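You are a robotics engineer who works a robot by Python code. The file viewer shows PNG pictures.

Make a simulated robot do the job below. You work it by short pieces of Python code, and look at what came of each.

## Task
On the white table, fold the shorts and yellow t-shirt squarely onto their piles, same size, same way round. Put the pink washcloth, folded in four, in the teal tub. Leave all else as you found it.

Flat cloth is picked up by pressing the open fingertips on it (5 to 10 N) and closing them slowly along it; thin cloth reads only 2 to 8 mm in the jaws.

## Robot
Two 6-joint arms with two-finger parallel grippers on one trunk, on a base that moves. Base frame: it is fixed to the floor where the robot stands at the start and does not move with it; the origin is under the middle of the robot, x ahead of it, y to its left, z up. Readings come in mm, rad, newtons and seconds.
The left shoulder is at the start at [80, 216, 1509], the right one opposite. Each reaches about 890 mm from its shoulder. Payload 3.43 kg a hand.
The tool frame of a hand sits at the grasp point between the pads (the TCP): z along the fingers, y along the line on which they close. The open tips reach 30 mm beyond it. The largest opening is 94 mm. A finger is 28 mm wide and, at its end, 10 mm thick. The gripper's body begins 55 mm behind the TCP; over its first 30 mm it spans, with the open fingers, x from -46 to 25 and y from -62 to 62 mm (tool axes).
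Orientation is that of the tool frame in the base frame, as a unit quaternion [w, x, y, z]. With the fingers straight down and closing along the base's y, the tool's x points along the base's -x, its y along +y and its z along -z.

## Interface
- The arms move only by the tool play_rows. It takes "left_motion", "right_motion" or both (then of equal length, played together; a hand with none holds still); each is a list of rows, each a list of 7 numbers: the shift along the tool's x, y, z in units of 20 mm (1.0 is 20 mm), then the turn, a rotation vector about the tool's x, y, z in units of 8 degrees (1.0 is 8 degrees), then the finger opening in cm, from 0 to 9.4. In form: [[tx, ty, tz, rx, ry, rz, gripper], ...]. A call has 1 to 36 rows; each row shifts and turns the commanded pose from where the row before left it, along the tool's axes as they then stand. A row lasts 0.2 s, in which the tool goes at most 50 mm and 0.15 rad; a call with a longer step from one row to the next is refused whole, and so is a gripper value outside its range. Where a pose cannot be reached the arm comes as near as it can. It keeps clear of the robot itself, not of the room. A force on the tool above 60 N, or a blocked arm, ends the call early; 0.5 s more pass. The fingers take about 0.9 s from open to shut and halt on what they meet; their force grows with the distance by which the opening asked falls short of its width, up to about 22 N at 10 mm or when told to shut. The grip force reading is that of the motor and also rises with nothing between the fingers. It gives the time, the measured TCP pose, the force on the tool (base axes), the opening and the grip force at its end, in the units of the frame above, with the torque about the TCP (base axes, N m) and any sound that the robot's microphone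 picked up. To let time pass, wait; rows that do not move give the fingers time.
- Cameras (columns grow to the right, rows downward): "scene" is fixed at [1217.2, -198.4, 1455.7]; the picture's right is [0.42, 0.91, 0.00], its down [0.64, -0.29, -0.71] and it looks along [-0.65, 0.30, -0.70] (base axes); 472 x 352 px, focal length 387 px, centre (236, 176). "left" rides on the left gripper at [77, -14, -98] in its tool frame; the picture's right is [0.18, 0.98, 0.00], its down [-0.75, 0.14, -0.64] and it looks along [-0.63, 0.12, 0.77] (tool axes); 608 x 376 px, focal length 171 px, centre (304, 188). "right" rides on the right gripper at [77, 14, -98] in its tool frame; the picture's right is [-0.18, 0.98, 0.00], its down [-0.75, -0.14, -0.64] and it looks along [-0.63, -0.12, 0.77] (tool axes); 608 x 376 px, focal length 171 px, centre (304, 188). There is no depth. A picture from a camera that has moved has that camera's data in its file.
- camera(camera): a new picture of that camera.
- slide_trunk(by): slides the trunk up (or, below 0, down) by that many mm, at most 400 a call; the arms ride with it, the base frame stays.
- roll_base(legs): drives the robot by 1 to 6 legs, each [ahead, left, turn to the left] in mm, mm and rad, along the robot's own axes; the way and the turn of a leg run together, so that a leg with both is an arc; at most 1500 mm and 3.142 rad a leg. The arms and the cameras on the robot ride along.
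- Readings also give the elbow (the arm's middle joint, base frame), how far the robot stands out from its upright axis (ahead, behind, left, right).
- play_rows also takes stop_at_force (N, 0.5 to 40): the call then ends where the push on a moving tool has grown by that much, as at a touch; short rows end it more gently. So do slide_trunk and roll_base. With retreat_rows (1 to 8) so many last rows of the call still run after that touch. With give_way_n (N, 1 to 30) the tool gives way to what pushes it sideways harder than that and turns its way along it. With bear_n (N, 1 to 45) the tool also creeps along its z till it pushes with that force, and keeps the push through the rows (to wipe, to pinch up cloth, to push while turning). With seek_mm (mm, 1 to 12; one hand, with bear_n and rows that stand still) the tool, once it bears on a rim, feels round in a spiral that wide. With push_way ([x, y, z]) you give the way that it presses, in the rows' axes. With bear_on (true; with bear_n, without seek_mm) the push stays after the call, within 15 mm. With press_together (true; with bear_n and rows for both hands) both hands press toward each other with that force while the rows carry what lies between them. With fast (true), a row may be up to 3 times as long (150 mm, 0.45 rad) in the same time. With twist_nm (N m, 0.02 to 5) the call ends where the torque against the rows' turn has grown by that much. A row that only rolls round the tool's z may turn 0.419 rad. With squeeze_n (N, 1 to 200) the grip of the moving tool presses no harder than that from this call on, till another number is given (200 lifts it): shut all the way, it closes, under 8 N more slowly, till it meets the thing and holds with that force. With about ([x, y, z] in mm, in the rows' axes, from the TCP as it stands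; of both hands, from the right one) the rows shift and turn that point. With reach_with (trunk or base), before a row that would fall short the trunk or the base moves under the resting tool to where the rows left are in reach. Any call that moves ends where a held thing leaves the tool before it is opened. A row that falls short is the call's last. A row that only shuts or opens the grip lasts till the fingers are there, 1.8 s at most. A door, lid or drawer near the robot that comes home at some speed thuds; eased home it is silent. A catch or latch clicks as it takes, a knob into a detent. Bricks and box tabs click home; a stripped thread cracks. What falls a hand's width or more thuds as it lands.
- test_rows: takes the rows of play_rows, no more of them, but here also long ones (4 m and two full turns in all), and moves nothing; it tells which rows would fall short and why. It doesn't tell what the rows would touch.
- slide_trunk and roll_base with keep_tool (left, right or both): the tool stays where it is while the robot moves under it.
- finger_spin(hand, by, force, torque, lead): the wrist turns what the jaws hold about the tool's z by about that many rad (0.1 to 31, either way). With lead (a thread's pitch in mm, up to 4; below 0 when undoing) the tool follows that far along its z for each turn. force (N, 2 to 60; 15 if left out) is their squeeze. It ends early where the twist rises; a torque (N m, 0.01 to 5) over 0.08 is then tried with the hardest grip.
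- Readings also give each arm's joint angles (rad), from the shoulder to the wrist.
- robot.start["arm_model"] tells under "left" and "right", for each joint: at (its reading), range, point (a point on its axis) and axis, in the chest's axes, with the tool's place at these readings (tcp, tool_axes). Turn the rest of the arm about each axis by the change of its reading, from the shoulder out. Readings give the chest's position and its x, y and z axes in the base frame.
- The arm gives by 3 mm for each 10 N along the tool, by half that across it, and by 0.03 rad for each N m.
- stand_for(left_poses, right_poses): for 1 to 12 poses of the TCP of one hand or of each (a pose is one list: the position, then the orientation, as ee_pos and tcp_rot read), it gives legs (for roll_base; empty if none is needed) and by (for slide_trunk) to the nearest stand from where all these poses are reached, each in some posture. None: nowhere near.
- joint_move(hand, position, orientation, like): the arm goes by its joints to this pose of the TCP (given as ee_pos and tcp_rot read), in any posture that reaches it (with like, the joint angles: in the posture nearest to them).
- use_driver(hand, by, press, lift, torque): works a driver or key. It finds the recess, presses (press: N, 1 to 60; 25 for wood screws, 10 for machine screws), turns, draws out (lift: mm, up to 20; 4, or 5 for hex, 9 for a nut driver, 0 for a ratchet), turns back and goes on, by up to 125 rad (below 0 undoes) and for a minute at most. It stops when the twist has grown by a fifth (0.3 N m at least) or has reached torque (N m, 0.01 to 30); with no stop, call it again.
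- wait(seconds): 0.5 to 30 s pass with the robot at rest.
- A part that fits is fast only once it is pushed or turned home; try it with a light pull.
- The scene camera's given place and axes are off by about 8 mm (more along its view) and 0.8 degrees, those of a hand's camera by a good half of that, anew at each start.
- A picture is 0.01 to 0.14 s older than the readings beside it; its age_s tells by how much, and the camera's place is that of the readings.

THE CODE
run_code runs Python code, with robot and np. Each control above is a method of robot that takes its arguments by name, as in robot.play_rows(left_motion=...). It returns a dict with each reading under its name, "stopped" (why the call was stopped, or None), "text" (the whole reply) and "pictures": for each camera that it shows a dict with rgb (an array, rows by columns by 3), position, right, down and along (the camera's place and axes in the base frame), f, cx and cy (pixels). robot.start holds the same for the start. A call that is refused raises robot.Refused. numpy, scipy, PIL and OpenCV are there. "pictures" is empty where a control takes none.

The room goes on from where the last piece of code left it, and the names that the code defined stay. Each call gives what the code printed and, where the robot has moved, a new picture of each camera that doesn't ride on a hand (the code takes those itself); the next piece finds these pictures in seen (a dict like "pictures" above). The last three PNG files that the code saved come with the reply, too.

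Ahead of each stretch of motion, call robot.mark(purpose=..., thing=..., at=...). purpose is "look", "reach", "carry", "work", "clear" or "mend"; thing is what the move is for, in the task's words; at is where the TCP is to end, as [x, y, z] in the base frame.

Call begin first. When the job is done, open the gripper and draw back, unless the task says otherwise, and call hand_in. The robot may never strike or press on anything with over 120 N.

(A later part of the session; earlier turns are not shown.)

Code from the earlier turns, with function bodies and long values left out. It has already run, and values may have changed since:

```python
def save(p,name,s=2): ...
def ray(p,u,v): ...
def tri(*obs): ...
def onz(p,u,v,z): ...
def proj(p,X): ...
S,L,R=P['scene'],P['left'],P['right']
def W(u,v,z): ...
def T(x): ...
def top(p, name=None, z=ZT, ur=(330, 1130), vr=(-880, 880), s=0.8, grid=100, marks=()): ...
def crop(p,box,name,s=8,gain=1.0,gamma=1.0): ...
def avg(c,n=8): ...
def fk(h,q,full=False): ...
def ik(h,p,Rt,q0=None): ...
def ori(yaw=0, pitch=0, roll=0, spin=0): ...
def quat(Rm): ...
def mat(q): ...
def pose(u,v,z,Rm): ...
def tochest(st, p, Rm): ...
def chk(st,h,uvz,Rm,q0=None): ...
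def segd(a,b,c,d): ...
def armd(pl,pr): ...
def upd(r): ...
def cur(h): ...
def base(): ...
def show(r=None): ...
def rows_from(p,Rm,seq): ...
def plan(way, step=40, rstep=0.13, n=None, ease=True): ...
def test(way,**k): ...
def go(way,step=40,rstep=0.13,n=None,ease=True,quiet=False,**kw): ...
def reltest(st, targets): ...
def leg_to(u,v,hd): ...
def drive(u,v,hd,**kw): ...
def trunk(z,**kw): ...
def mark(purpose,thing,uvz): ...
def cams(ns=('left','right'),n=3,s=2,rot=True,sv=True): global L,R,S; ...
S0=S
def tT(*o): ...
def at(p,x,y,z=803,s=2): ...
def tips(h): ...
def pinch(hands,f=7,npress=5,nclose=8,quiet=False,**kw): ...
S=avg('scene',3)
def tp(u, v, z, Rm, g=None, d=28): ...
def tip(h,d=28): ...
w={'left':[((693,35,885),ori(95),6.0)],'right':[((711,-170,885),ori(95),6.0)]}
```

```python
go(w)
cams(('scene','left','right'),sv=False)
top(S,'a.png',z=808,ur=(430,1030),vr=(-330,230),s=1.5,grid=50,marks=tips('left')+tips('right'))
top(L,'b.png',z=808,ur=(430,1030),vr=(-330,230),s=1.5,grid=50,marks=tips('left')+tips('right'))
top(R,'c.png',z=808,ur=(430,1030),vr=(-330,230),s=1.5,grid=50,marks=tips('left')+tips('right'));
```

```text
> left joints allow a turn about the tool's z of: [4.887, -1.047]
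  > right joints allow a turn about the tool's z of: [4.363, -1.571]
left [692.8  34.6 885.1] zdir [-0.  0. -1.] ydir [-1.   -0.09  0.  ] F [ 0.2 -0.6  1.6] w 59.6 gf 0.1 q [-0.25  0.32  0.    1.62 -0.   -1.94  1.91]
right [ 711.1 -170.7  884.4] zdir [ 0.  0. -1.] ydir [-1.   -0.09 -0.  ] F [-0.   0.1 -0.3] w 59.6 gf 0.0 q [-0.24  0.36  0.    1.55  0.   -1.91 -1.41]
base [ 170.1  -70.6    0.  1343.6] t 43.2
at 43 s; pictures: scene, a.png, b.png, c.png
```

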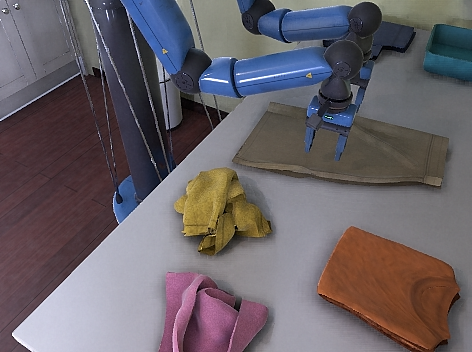

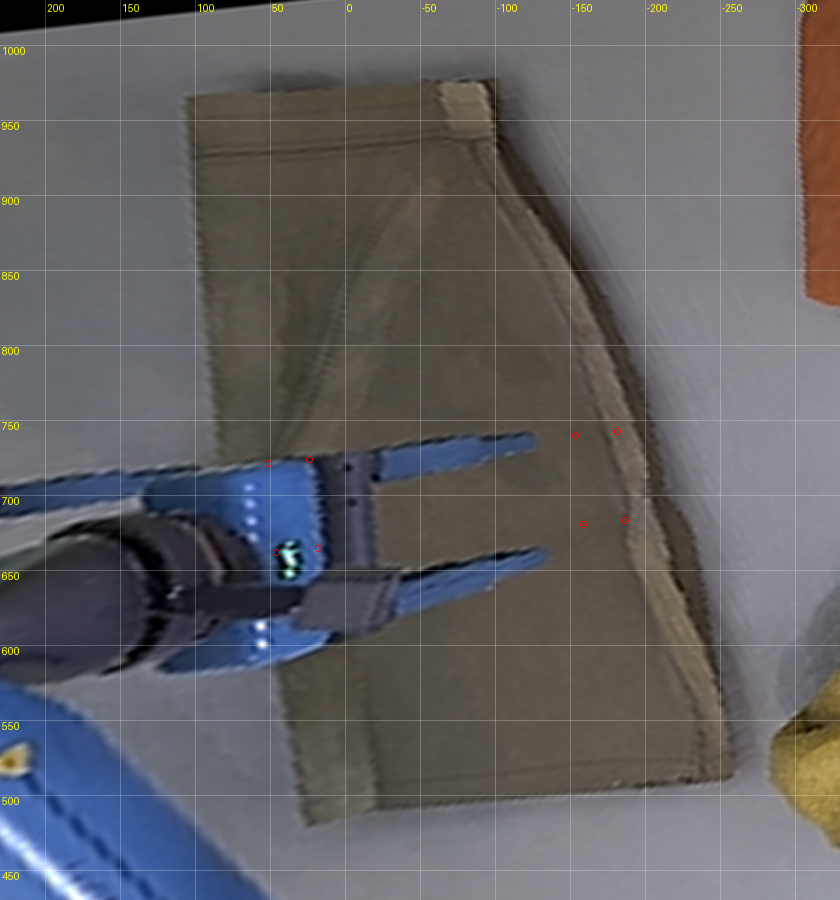

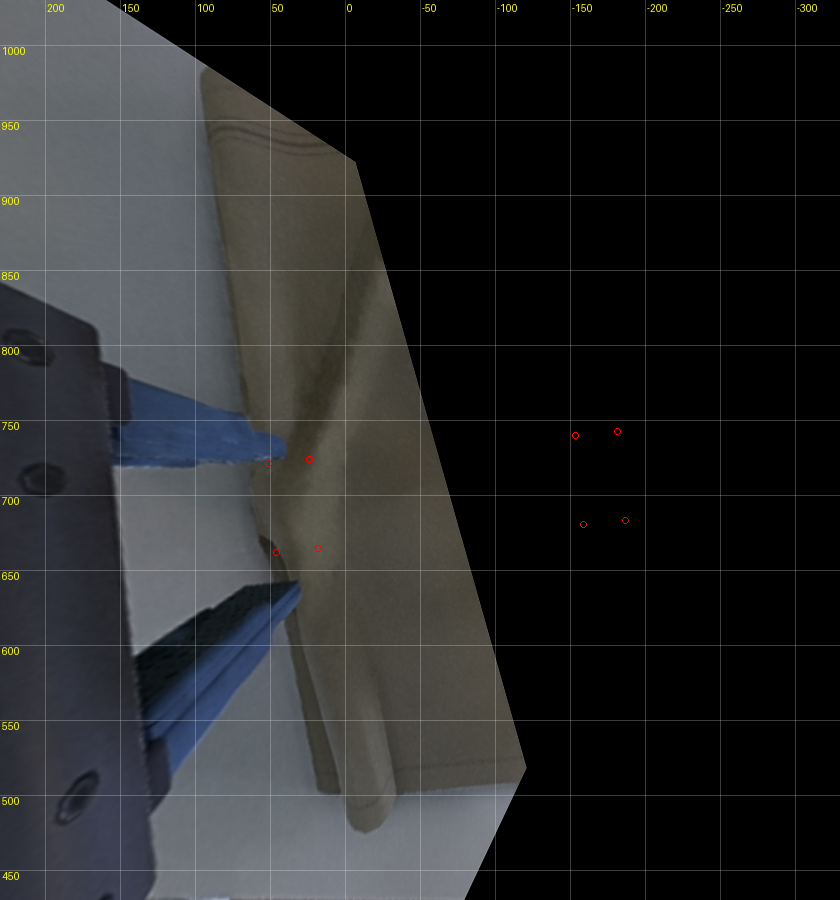

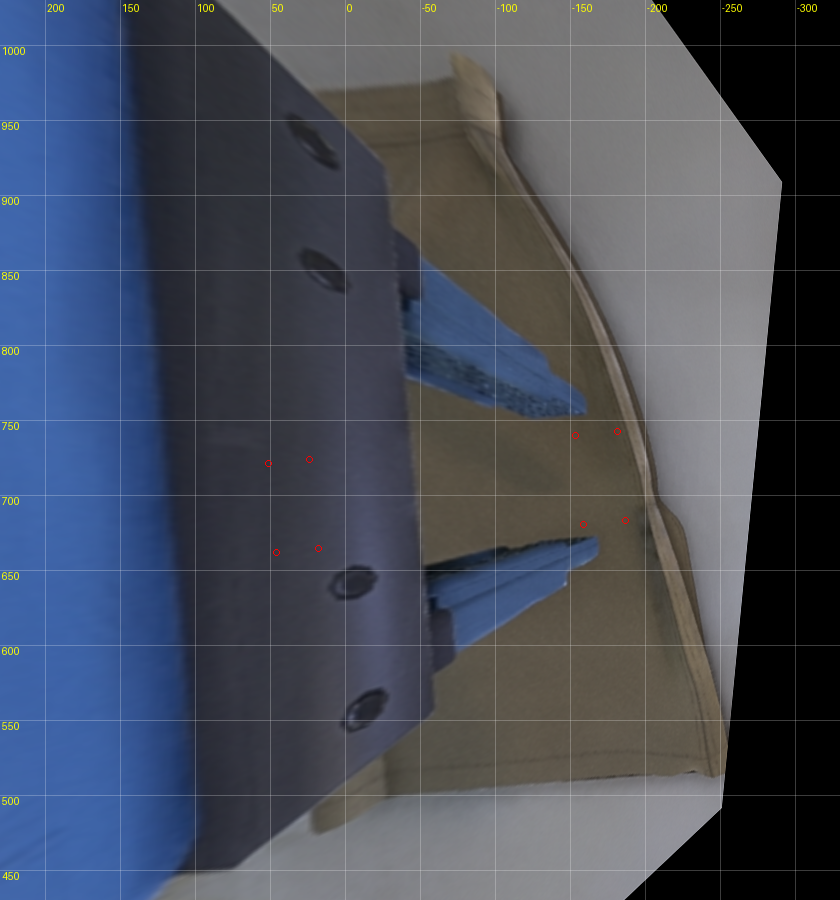

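```python
mark('reach','shorts',(694,25,836))
go({'left':[((694,24,842),None,None)],'right':[((709,-166,841),None,None)]},step=20,quiet=True)
pinch(['left','right'],f=9,npress=3,nclose=8)
cams(('scene','left','right'))
```

```text
> left joints allow a turn about the tool's z of: [4.887, -1.047]
  > right joints allow a turn about the tool's z of: [4.363, -1.571]
left [694.   22.8 834.6] zdir [ 0.  0. -1.] ydir [-1.   -0.09 -0.  ] F [ 0.7 -1.   8.3] w 12.0 gf 18.0 q [-0.27  0.3   0.    1.48  0.   -1.78  1.93]
right [ 708.9 -165.   834.1] zdir [ 0.01  0.   -1.  ] ydir [-1.   -0.09 -0.01] F [ 0.3 -0.1  8.4] w 12.4 gf 21.4 q [-0.26  0.34  0.    1.42  0.   -1.75 -1.4 ]
base [ 168.1  -70.3    0.  1343.6] t 50.2
at 50 s; pictures: scene, scene.png, left.png, right.png
```

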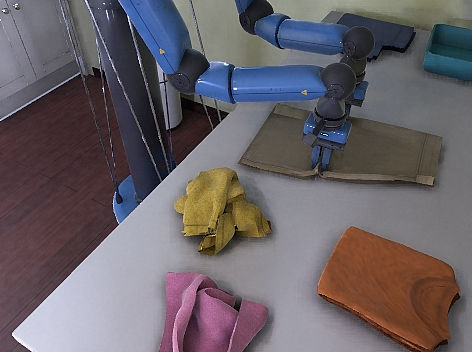

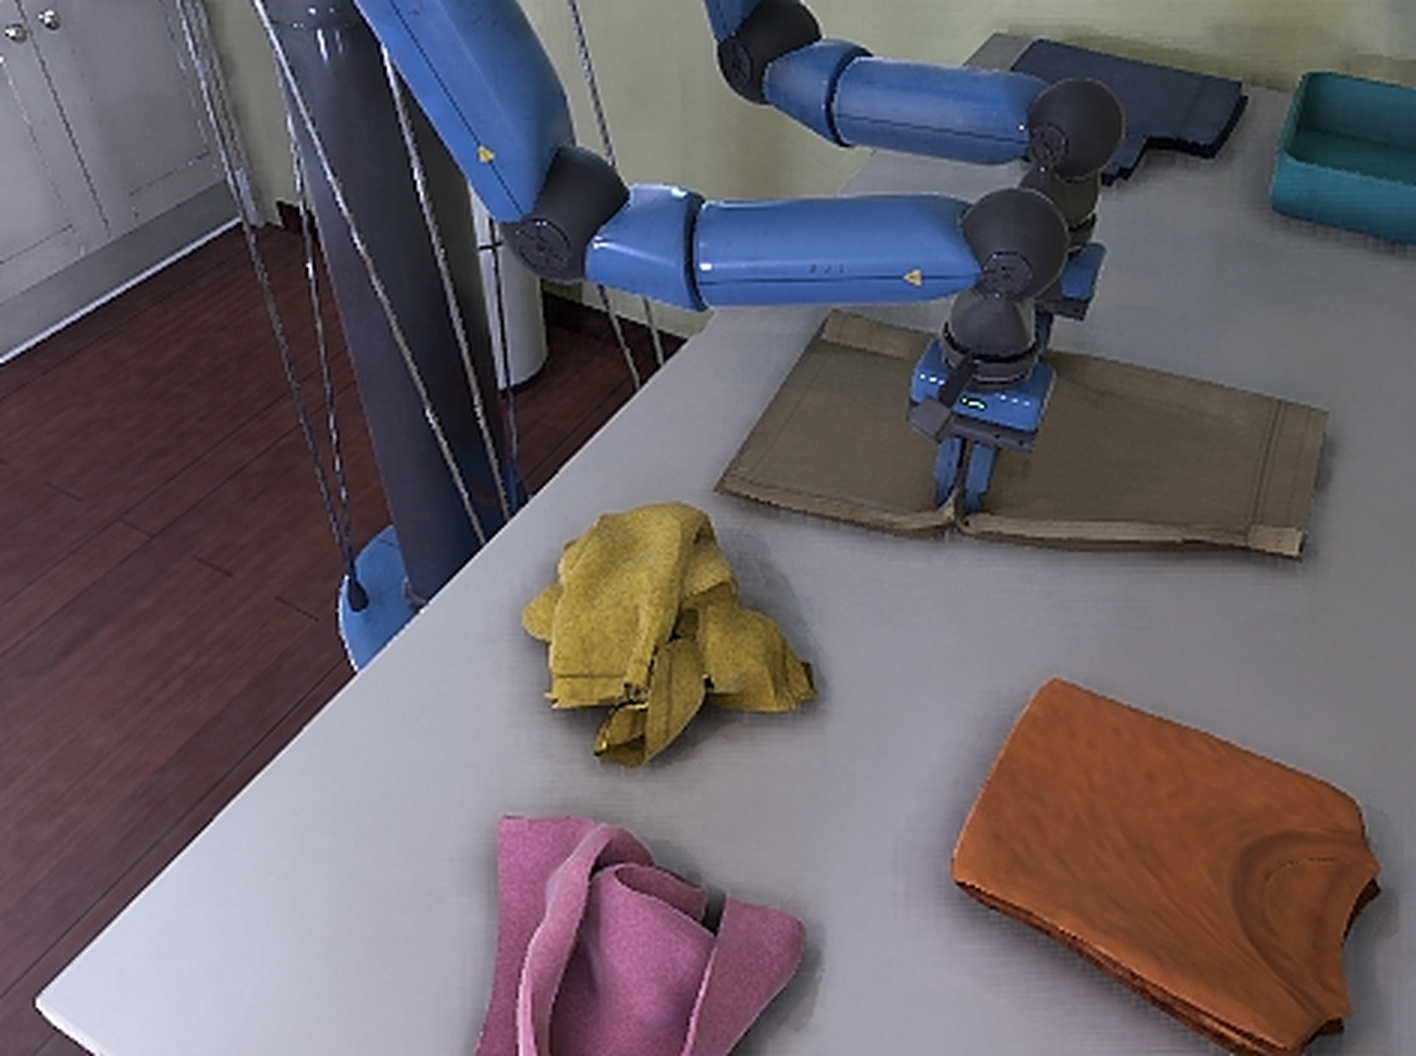

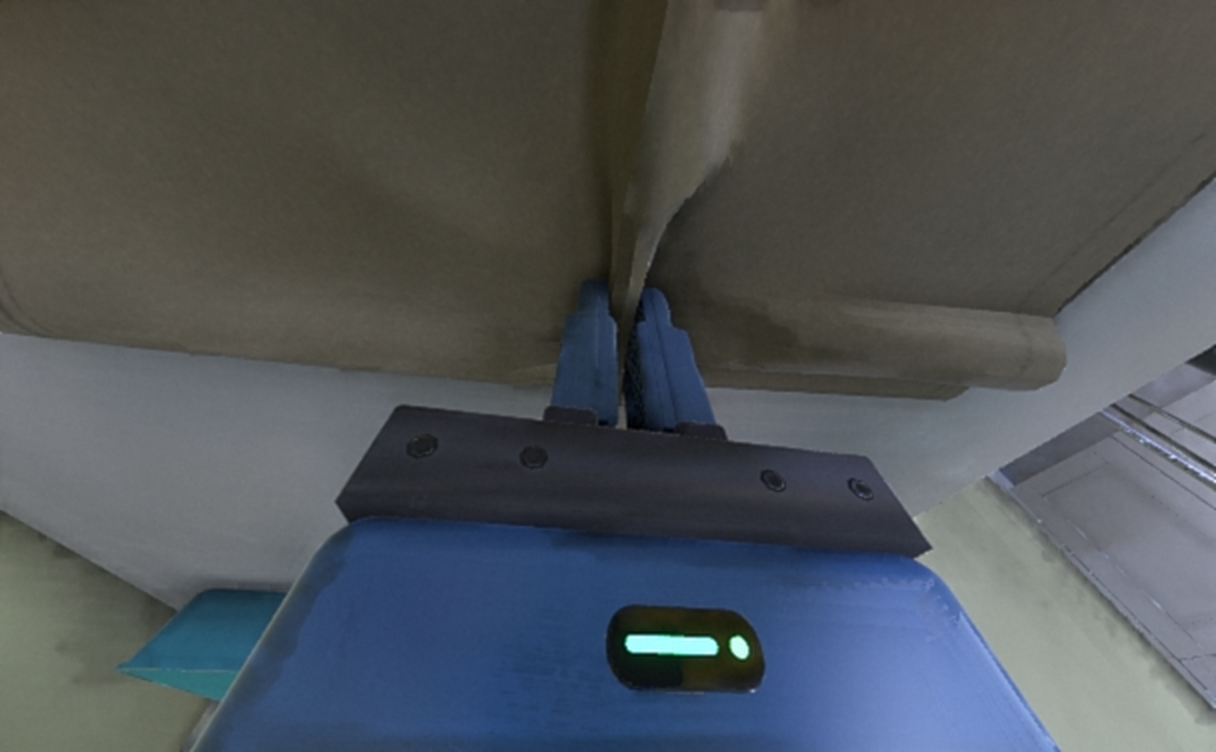

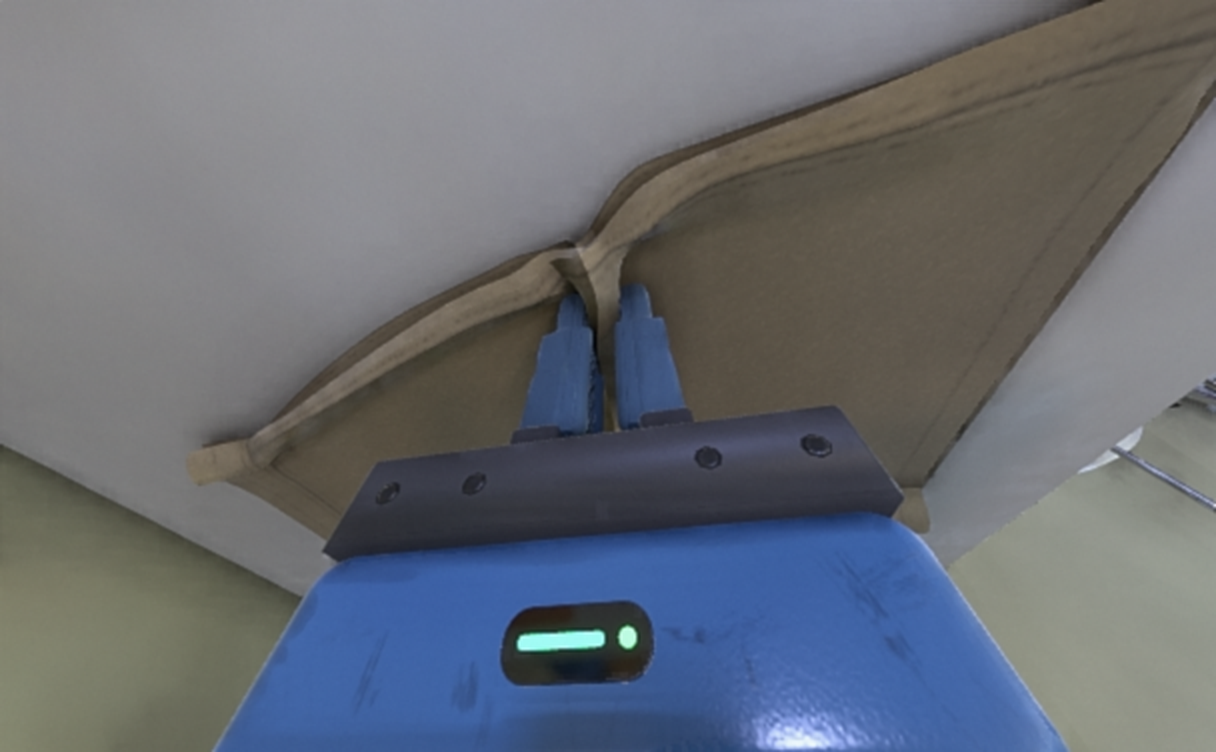

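```python
mark('carry','shorts',(750,570,1150))
go({'left':[tp(705,28,880,ori(3,6,0,90)),tp(825,84,965,ori(-10,25,0,90))],'right':[tp(714,-160,880,ori(3,6,0,90)),tp(792,-102,965,ori(-10,25,0,90))]},step=25)
trunk(1500)
cams(('scene','left','right'))
```

```text
> left joints allow a turn about the tool's z of: [4.363, -1.396]
  > right joints allow a turn about the tool's z of: [4.014, -1.92]
left [814.2  86.5 984.8] zdir [ 0.41 -0.07 -0.91] ydir [-0.89  0.16 -0.42] F [ 1.1  0.  -1.1] w 11.2 gf 16.7 q [-0.09  0.46  0.    1.67  0.04 -1.7   1.5 ]
right [782.6 -99.3 984.2] zdir [ 0.41 -0.08 -0.91] ydir [-0.9   0.16 -0.42] F [-1.6 -1.2 -2. ] w 11.2 gf 19.3 q [-0.42  0.48  0.    1.63 -0.25 -1.75 -1.06]
base [ 170.3  -70.3    0.  1343.6] t 52.9
left [ 814.8   86.1 1140.1] zdir [ 0.41 -0.07 -0.91] ydir [-0.89  0.16 -0.42] F [-0.3 -0.  -2.2] w 11.2 gf 16.5 q [-0.09  0.46  0.    1.67  0.04 -1.7   1.5 ]
right [ 782.8  -99.9 1139.4] zdir [ 0.41 -0.08 -0.91] ydir [-0.9   0.16 -0.42] F [-0.5  1.5 -2.1] w 11.2 gf 18.4 q [-0.42  0.48  0.    1.63 -0.25 -1.74 -1.06]
base [ 170.8  -70.4    0.  1499.7] t 55.5
at 58 s; pictures: scene, scene.png, left.png, right.png
```

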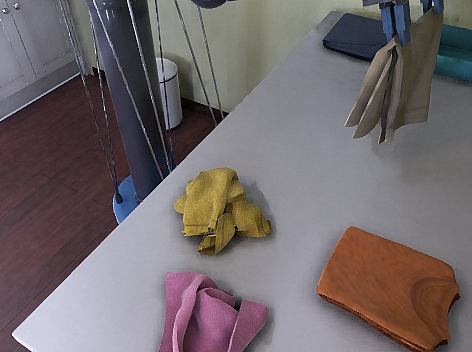

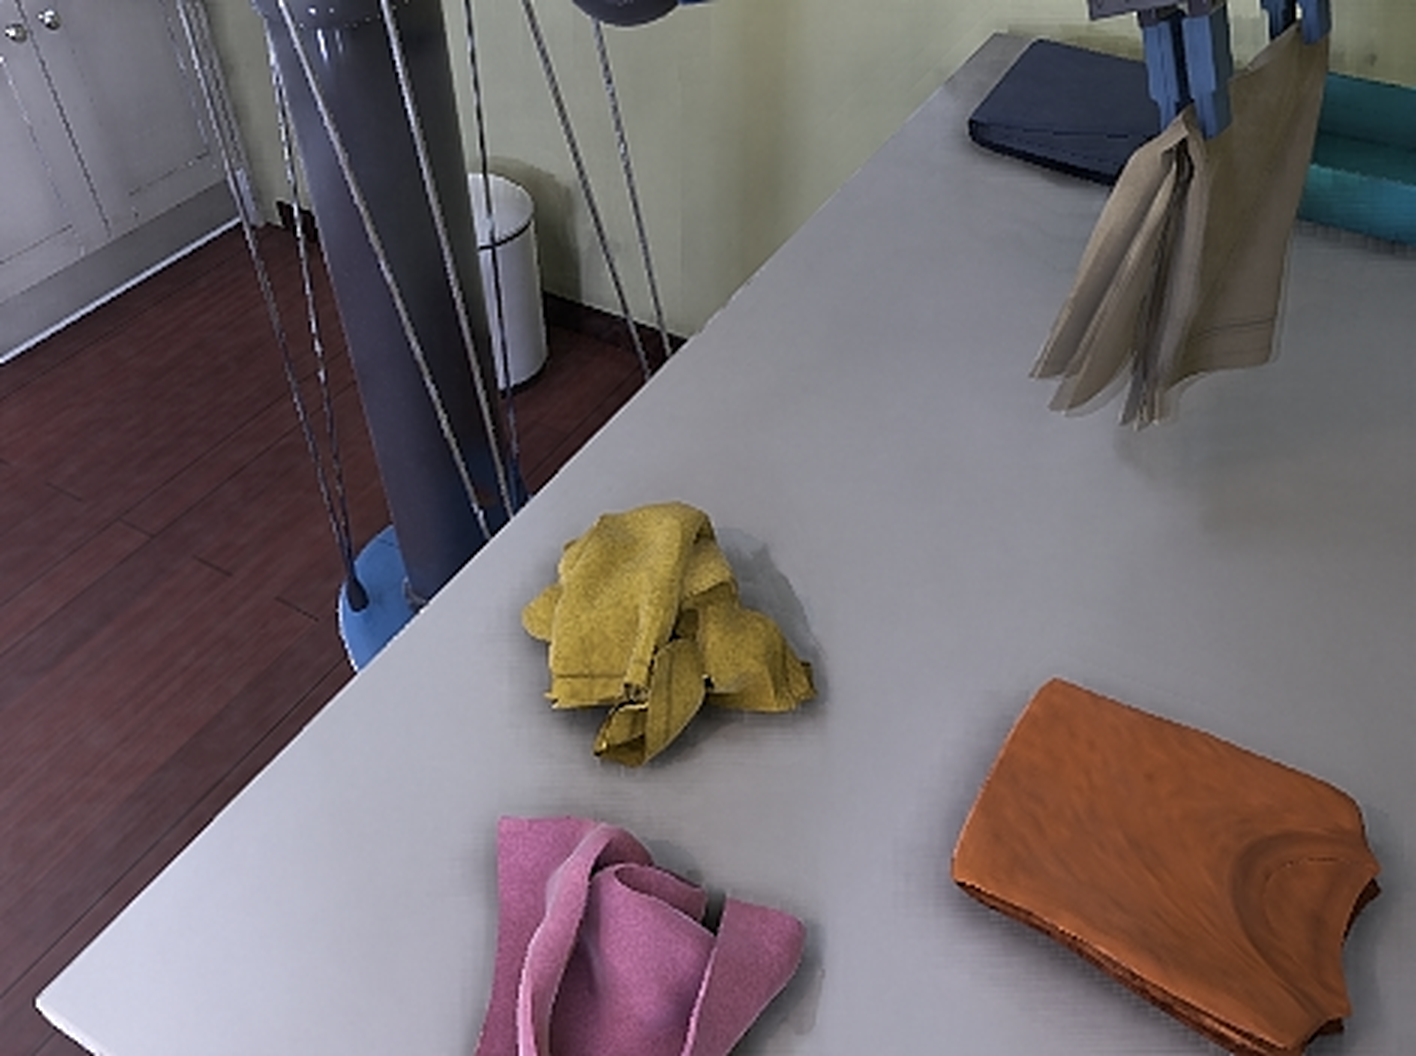

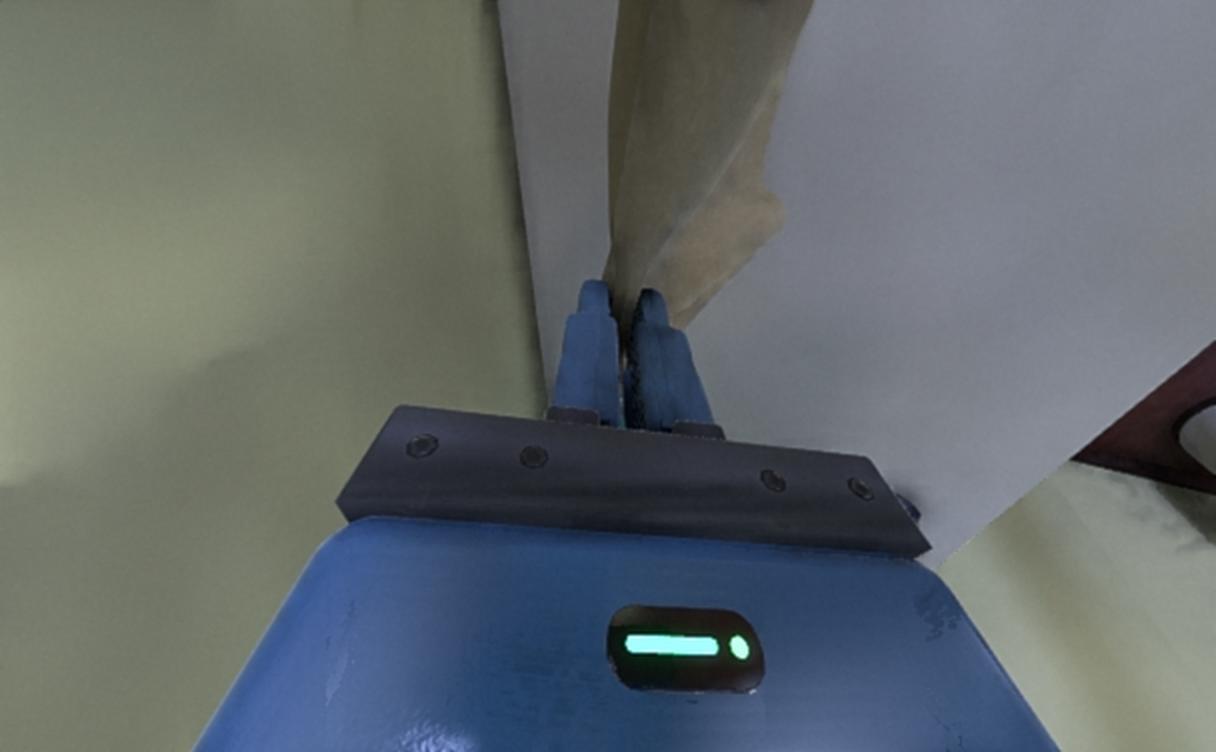

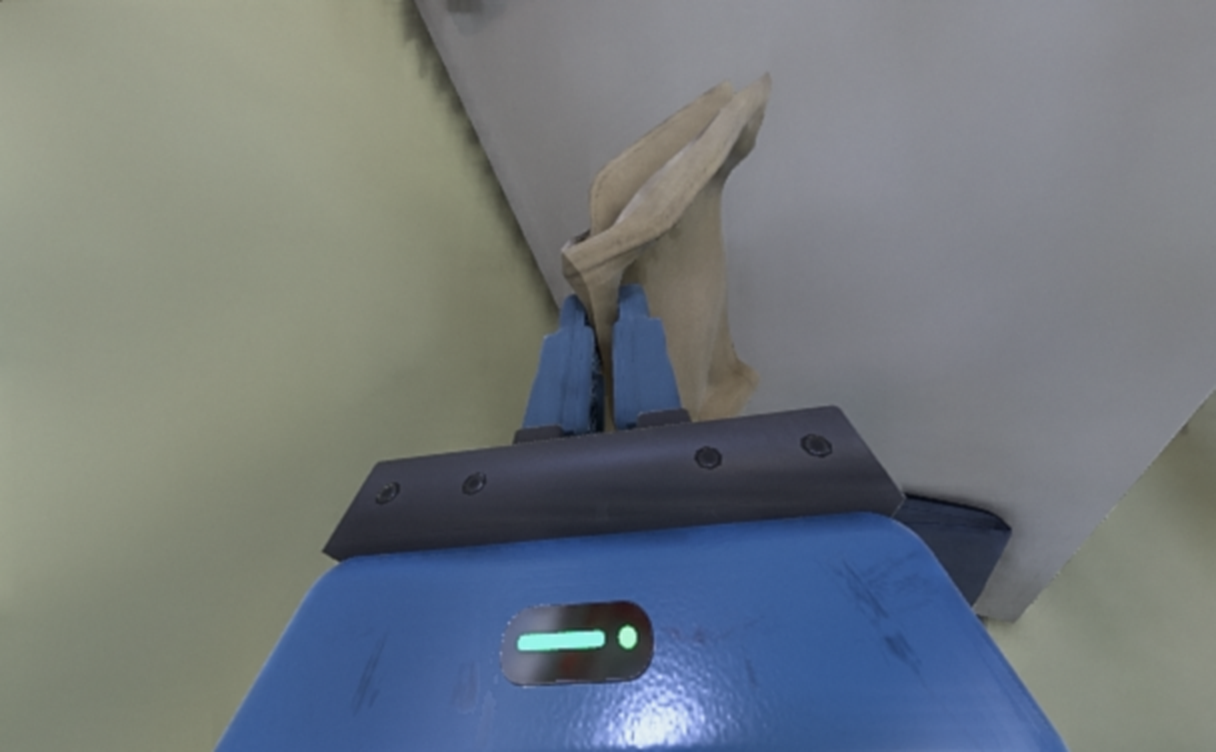

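```python
mark('carry','shorts',(740,570,1140))
drive(135,395,10)
cams(('scene','left','right'))
print(tip('left'),tip('right'))
```

```text
left [ 736.5  653.6 1141.6] zdir [ 0.42  0.01 -0.91] ydir [-0.91 -0.01 -0.42] F [ 0.9  0.2 -1.8] w 11.2 gf 15.8 q [-0.09  0.46  0.    1.67  0.04 -1.7   1.5 ]
right [ 739.6  464.7 1139.9] zdir [ 0.41 -0.   -0.91] ydir [-0.91 -0.01 -0.41] F [-0.6  0.2 -3.2] w 11.2 gf 18.3 q [-0.42  0.48  0.    1.63 -0.25 -1.75 -1.06]
base [ 133.1  379.1   10.8 1499.8] t 61.0
[ 748.3  653.8 1116.2] [ 751.2  464.7 1114.4]
at 62 s; pictures: scene, scene.png, left.png, right.png
```

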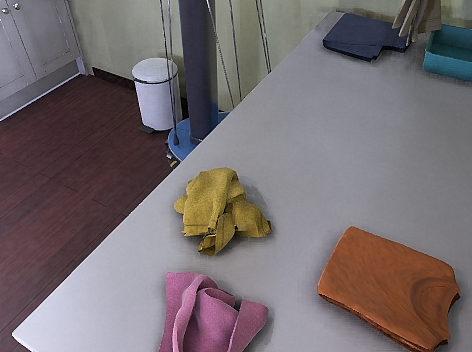

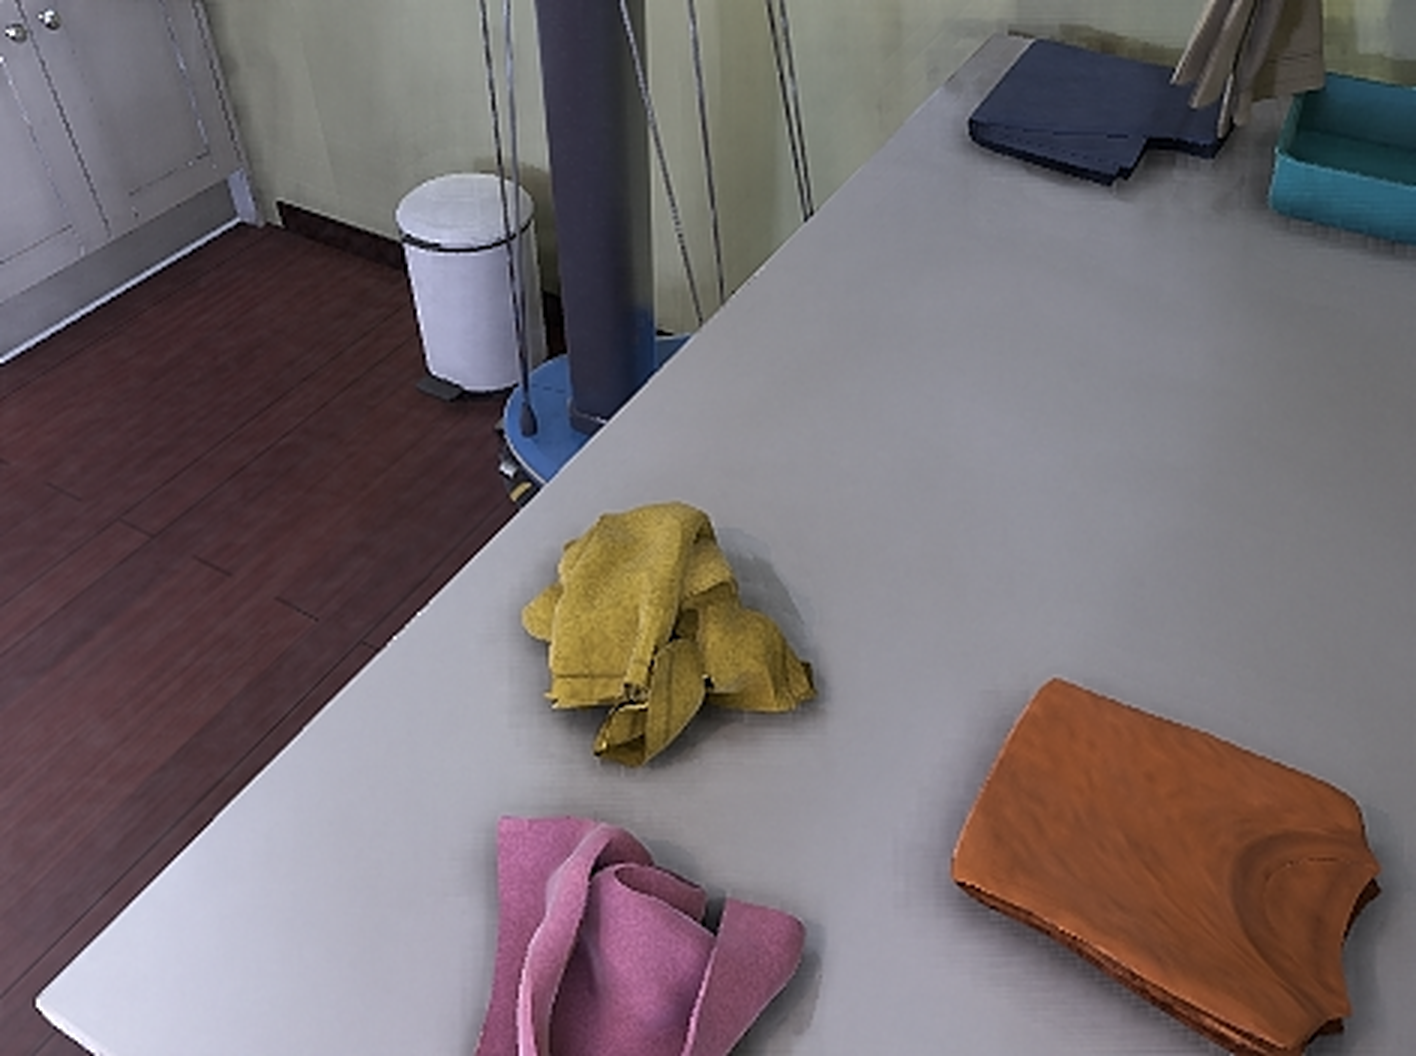

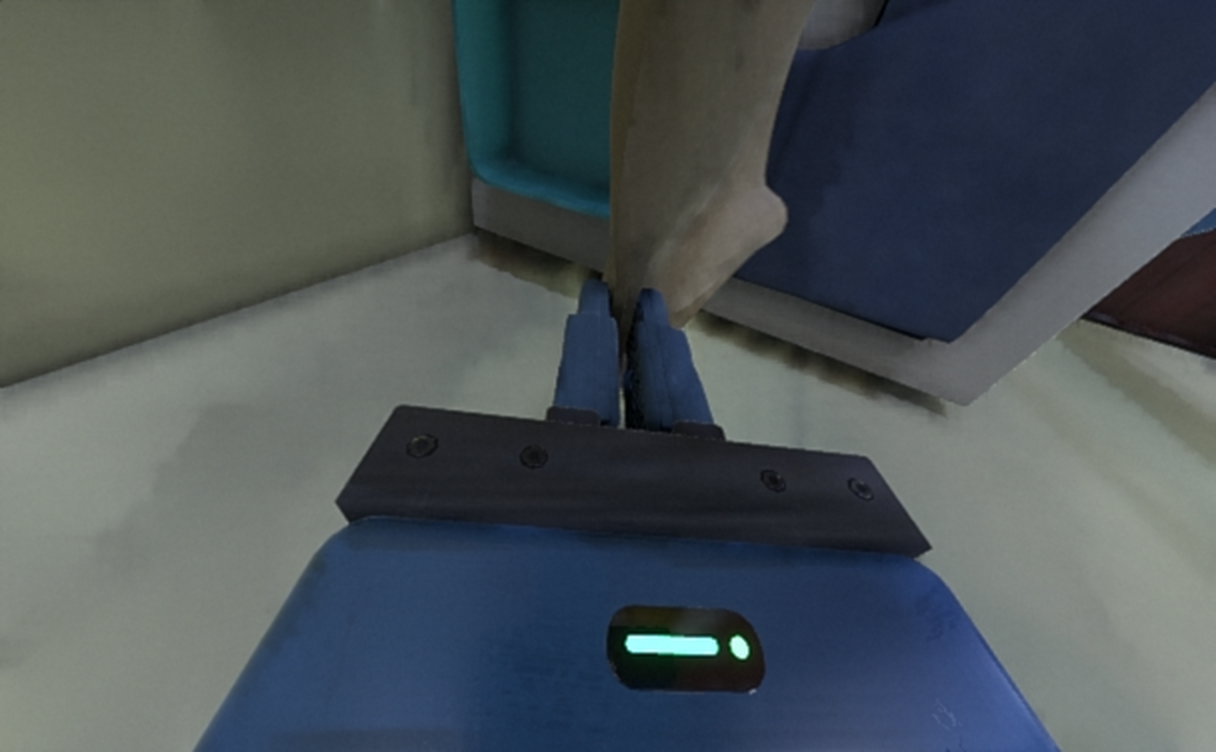

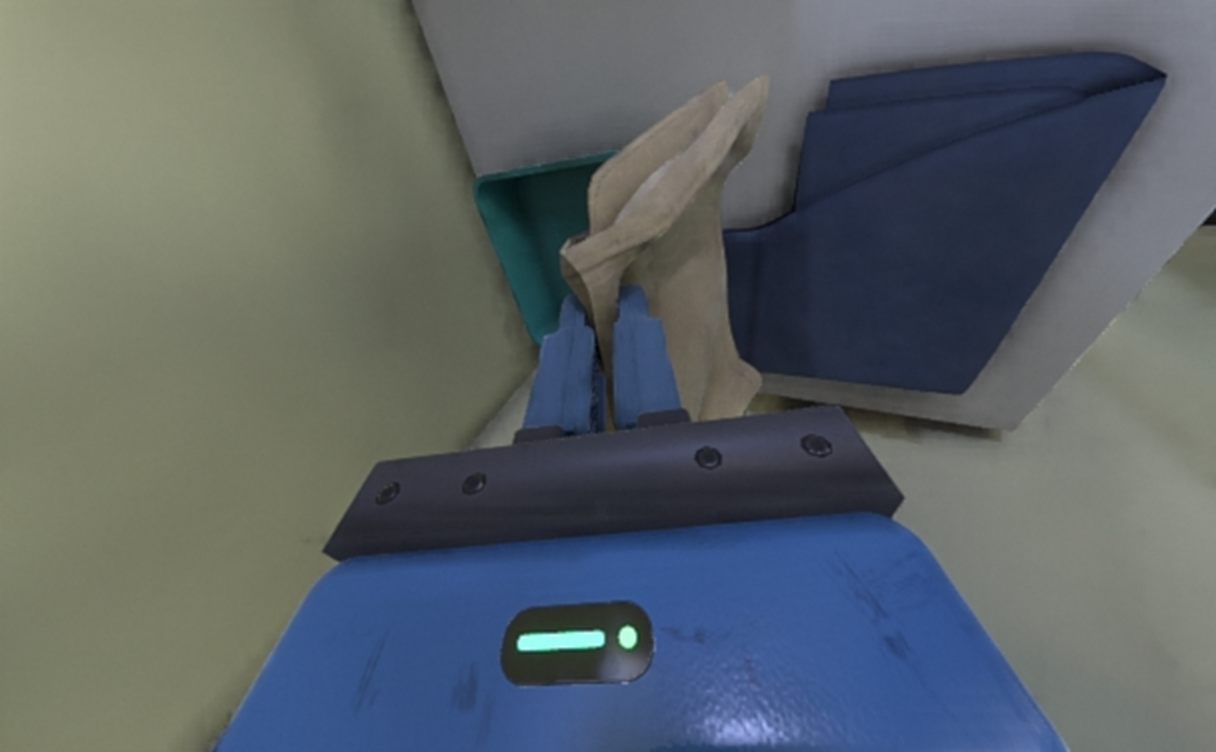

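```python
print('near-left',tT((L,475,171.5),(R,481,196.5),(S0,346.5,13)),tT((L,475,171.5),(R,481,196.5)))
print('near-right',tT((R,583,37.5),(S0,323.5,39.8)))
print('hem1',tT((R,384,37.5),(S,1172/3,80/3)),'hem2',tT((R,361,41),(S,1190/3,105/3)))
print('tub',[at(R,476,180,z) for z in (880,900)],[at(L,472,170,z) for z in(880,900)])
top(R,'a.png',z=832,ur=(400,1100),vr=(300,850),s=1.5,grid=50)
crop(S,(360,0,472,75),'b.png',8,1.3)
```

```text
near-left (array([490.2, 703.8, 834.2]), [5.2, 3.9, 7.7]) (array([498.6, 699.3, 842.2]), [1.4, 1.4])
near-right (array([488.6, 442.6, 829.5]), [4.3, 4.3])
hem1 (array([706.8, 399.6, 942.7]), [3.7, 3.7]) hem2 (array([733.9, 398.4, 923. ]), [6.2, 6.2])
tub [array([1023.5,  443.1,  880. ]), array([1003.7,  440.1,  900. ])] [array([1028.7,  681.4,  880. ]), array([1010.7,  675.6,  900. ])]
at 62 s; pictures: a.png, b.png
```

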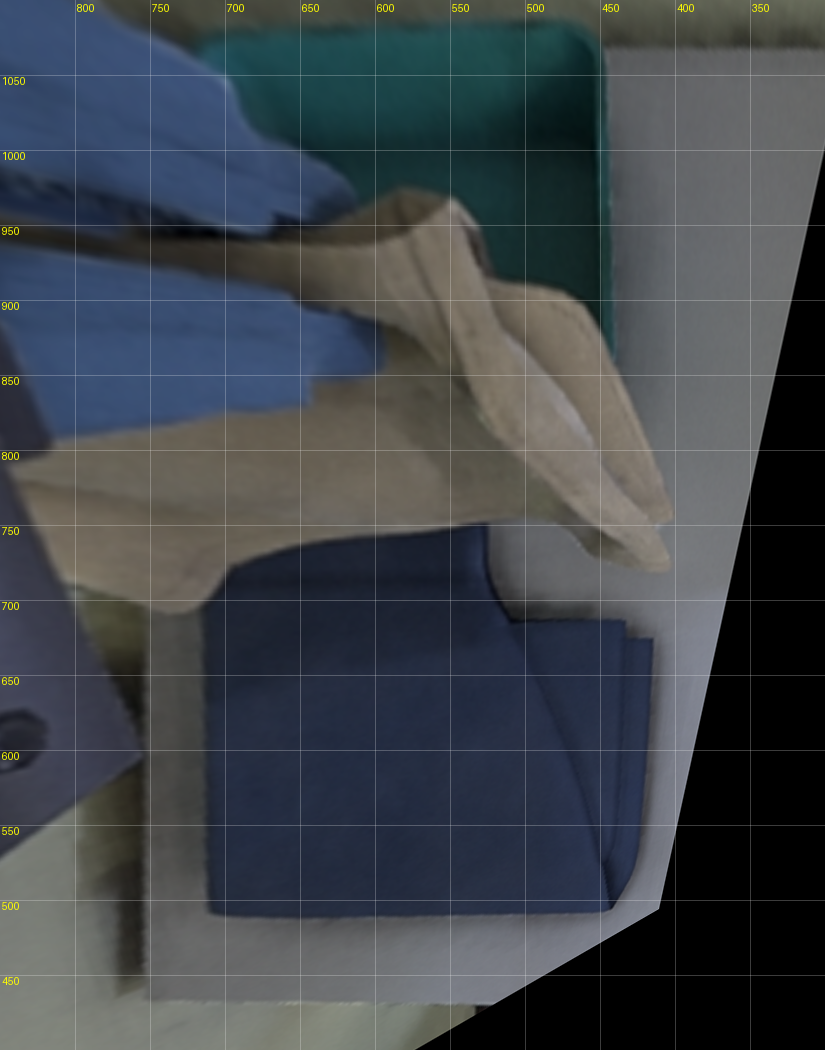

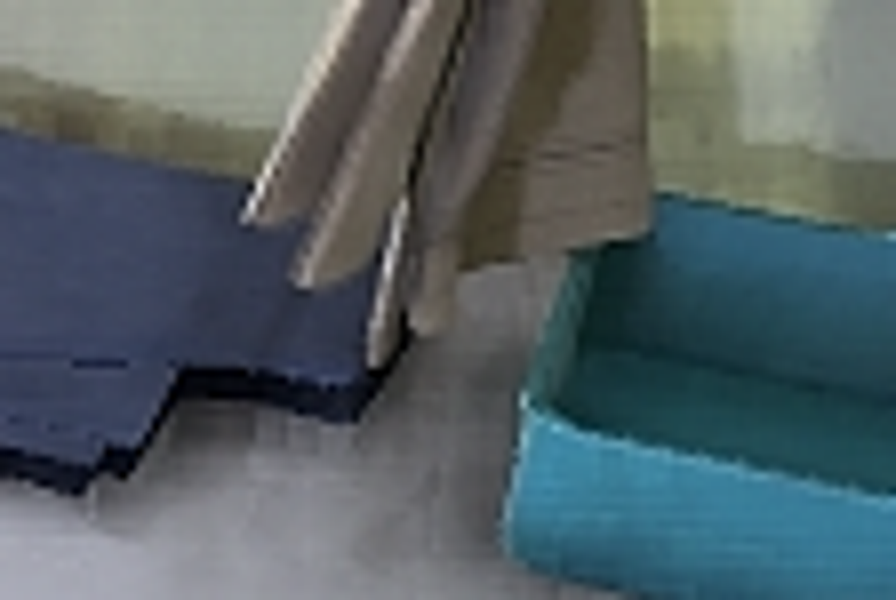

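```python
pts=[(788,1078,25),(772,1012,28),(700,993,33),(600,930,42),(510,858,50)]
w={'left':[tp(u-1,670,z,ori(0,p,0,90)) for u,z,p in pts],'right':[tp(u+1,481,z,ori(0,p,0,90)) for u,z,p in pts]}
test(w,step=20)
mark('carry','shorts',(490,575,876))
go(w,step=20)
cams(('scene','left','right'))
crop(S,(310,0,440,80),'scene.png',9,1.5)
```

```text
25 rows: right hand would fall short: row 24, 25 (row 24: the arm would meet the robot's body; short by 15.0 mm and 0.017 rad; no clear posture reaches the last pose from here; it does with the base 0.0 mm ahead and 100.0 to the left; it does with the tool turned by [-0.157, 0.209, 0.0] rad about the base axes; with reach_with the robot looks for a place from which the rows are in reach)
  > right hand out of reach, approached as far as the arm can: row 24 (row 24: the arm would meet the robot's body; short by 15.0 mm and 0.017 rad)
  > left joints allow a turn about the tool's z of: [3.665, -2.269]
  > right joints allow a turn about the tool's z of: [2.967, -2.793]
left [492.5 672.7 881.5] zdir [ 0.76  0.   -0.65] ydir [-0.65  0.   -0.76] F [0.1 2.  1.5] w 10.8 gf 15.0 q [ 0.18 -0.41  0.    1.65  0.61 -0.49  0.78]
right [508.1 482.6 892.6] zdir [ 0.75  0.   -0.67] ydir [-0.67 -0.   -0.75] F [ 0.2 -2.3 -0.7] w 7.6 gf 10.6 q [-1.04 -0.06  0.    1.41 -0.87 -1.17 -0.06]
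base [ 132.3  381.9   10.8 1499.7] t 67.7
at 68 s; pictures: scene, left.png, right.png, scene.png
```

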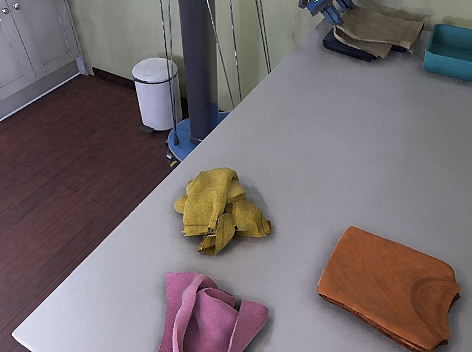

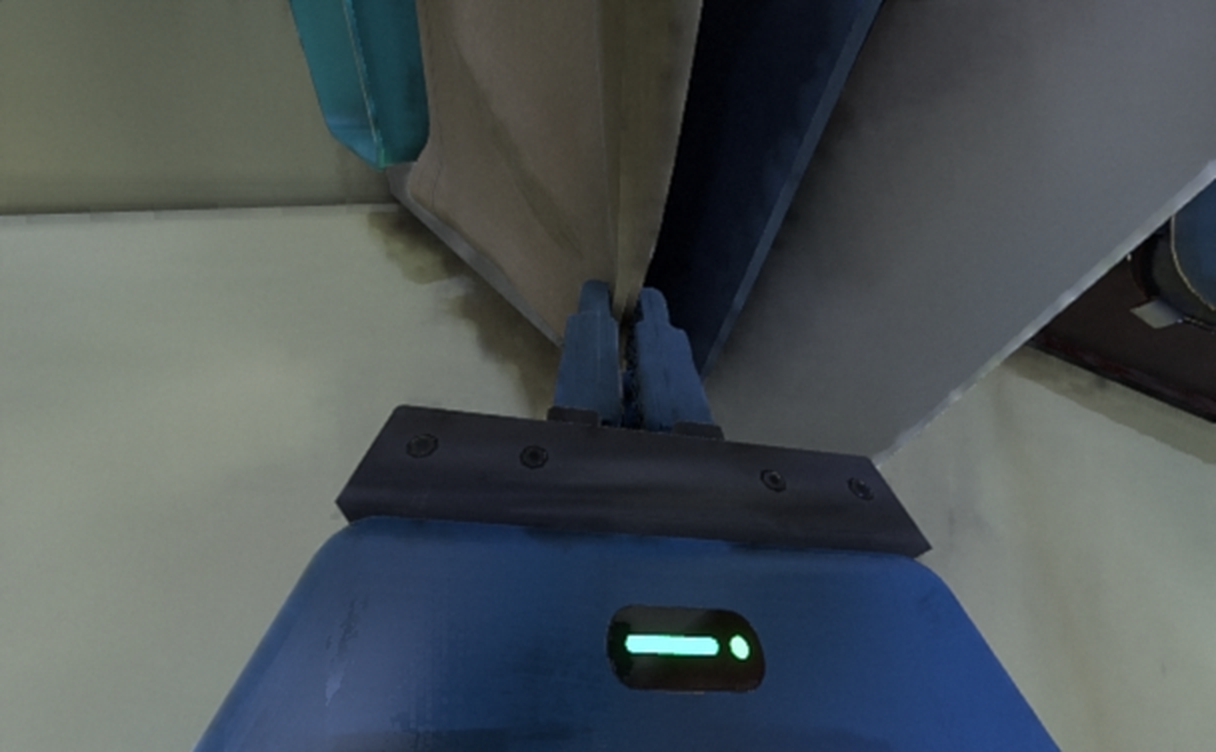

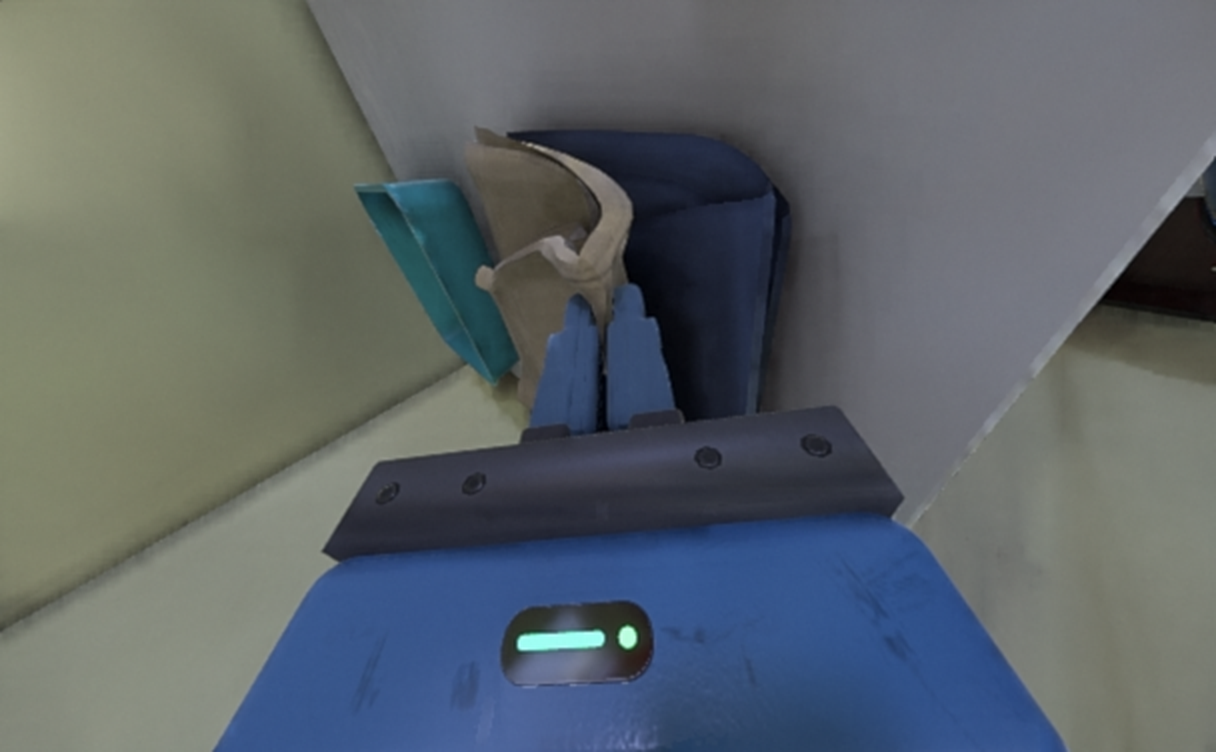

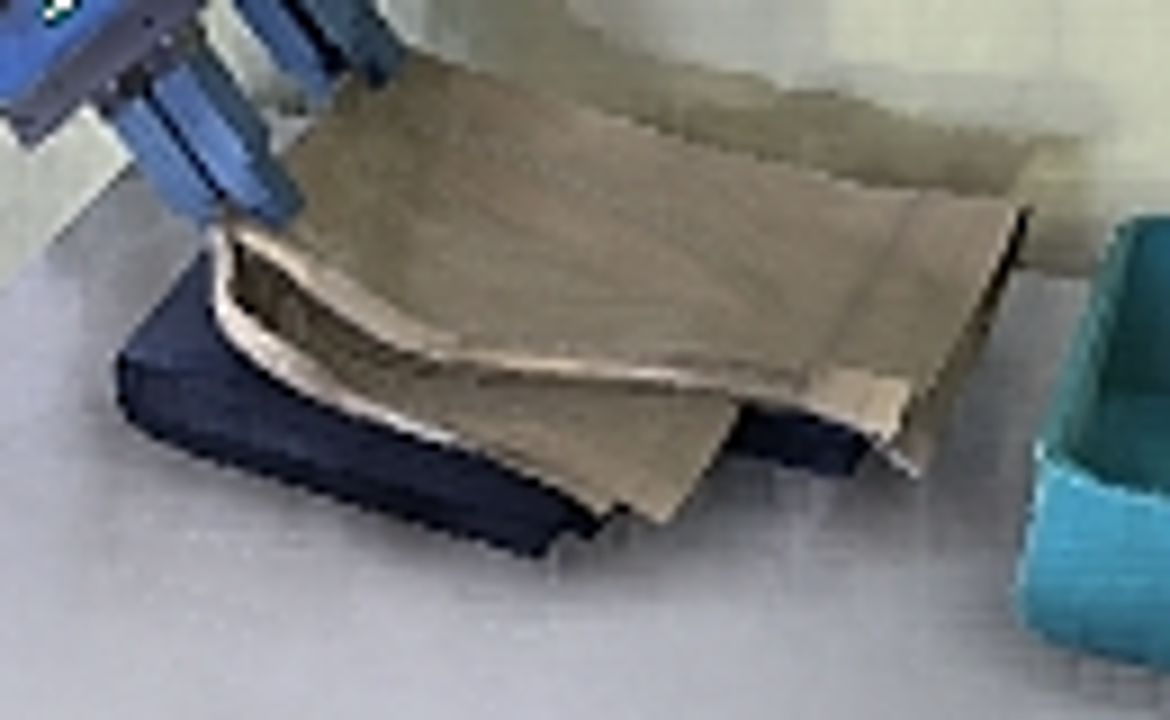

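```python
def sc(x,y,z,box=(310,0),s=9): return T(onz(S,box[0]+x/s,box[1]+y/s,z)).round(1)
print('waist L',sc(1020,200,845),'waist R',sc(905,415,845),sc(920,472,825),'hem',sc(665,520,828),'left edge',sc(420,52,860),sc(860,185,848))
print(tip('left'),tip('right'))
top(S,'a.png',z=843,ur=(400,900),vr=(330,800),s=2,grid=50)
top(S0,'b.png',z=832,ur=(400,900),vr=(330,800),s=2,grid=50)
test({'left':[tp(498,670,852,ori(0,45,0,90))],'right':[tp(502,481,852,ori(0,36,0,90))]},step=15)
test({'left':[tp(498,670,852,ori(0,45,0,90))],'right':[tp(502,481,852,ori(0,30,0,90))]},step=15)
```

```text
waist L [768.2 740.8 845. ] waist R [768.7 515.8 845. ] [780.5 515.4 825. ] hem [706.5 422.7 828. ] left edge [509.9 732.6 860. ] [707.2 715.2 848. ]
[513.8 672.7 863.3] [529.  482.6 873.9]
4 rows: every row is in reach
5 rows: every row is in reach
at 68 s; pictures: scene, a.png, b.png
```

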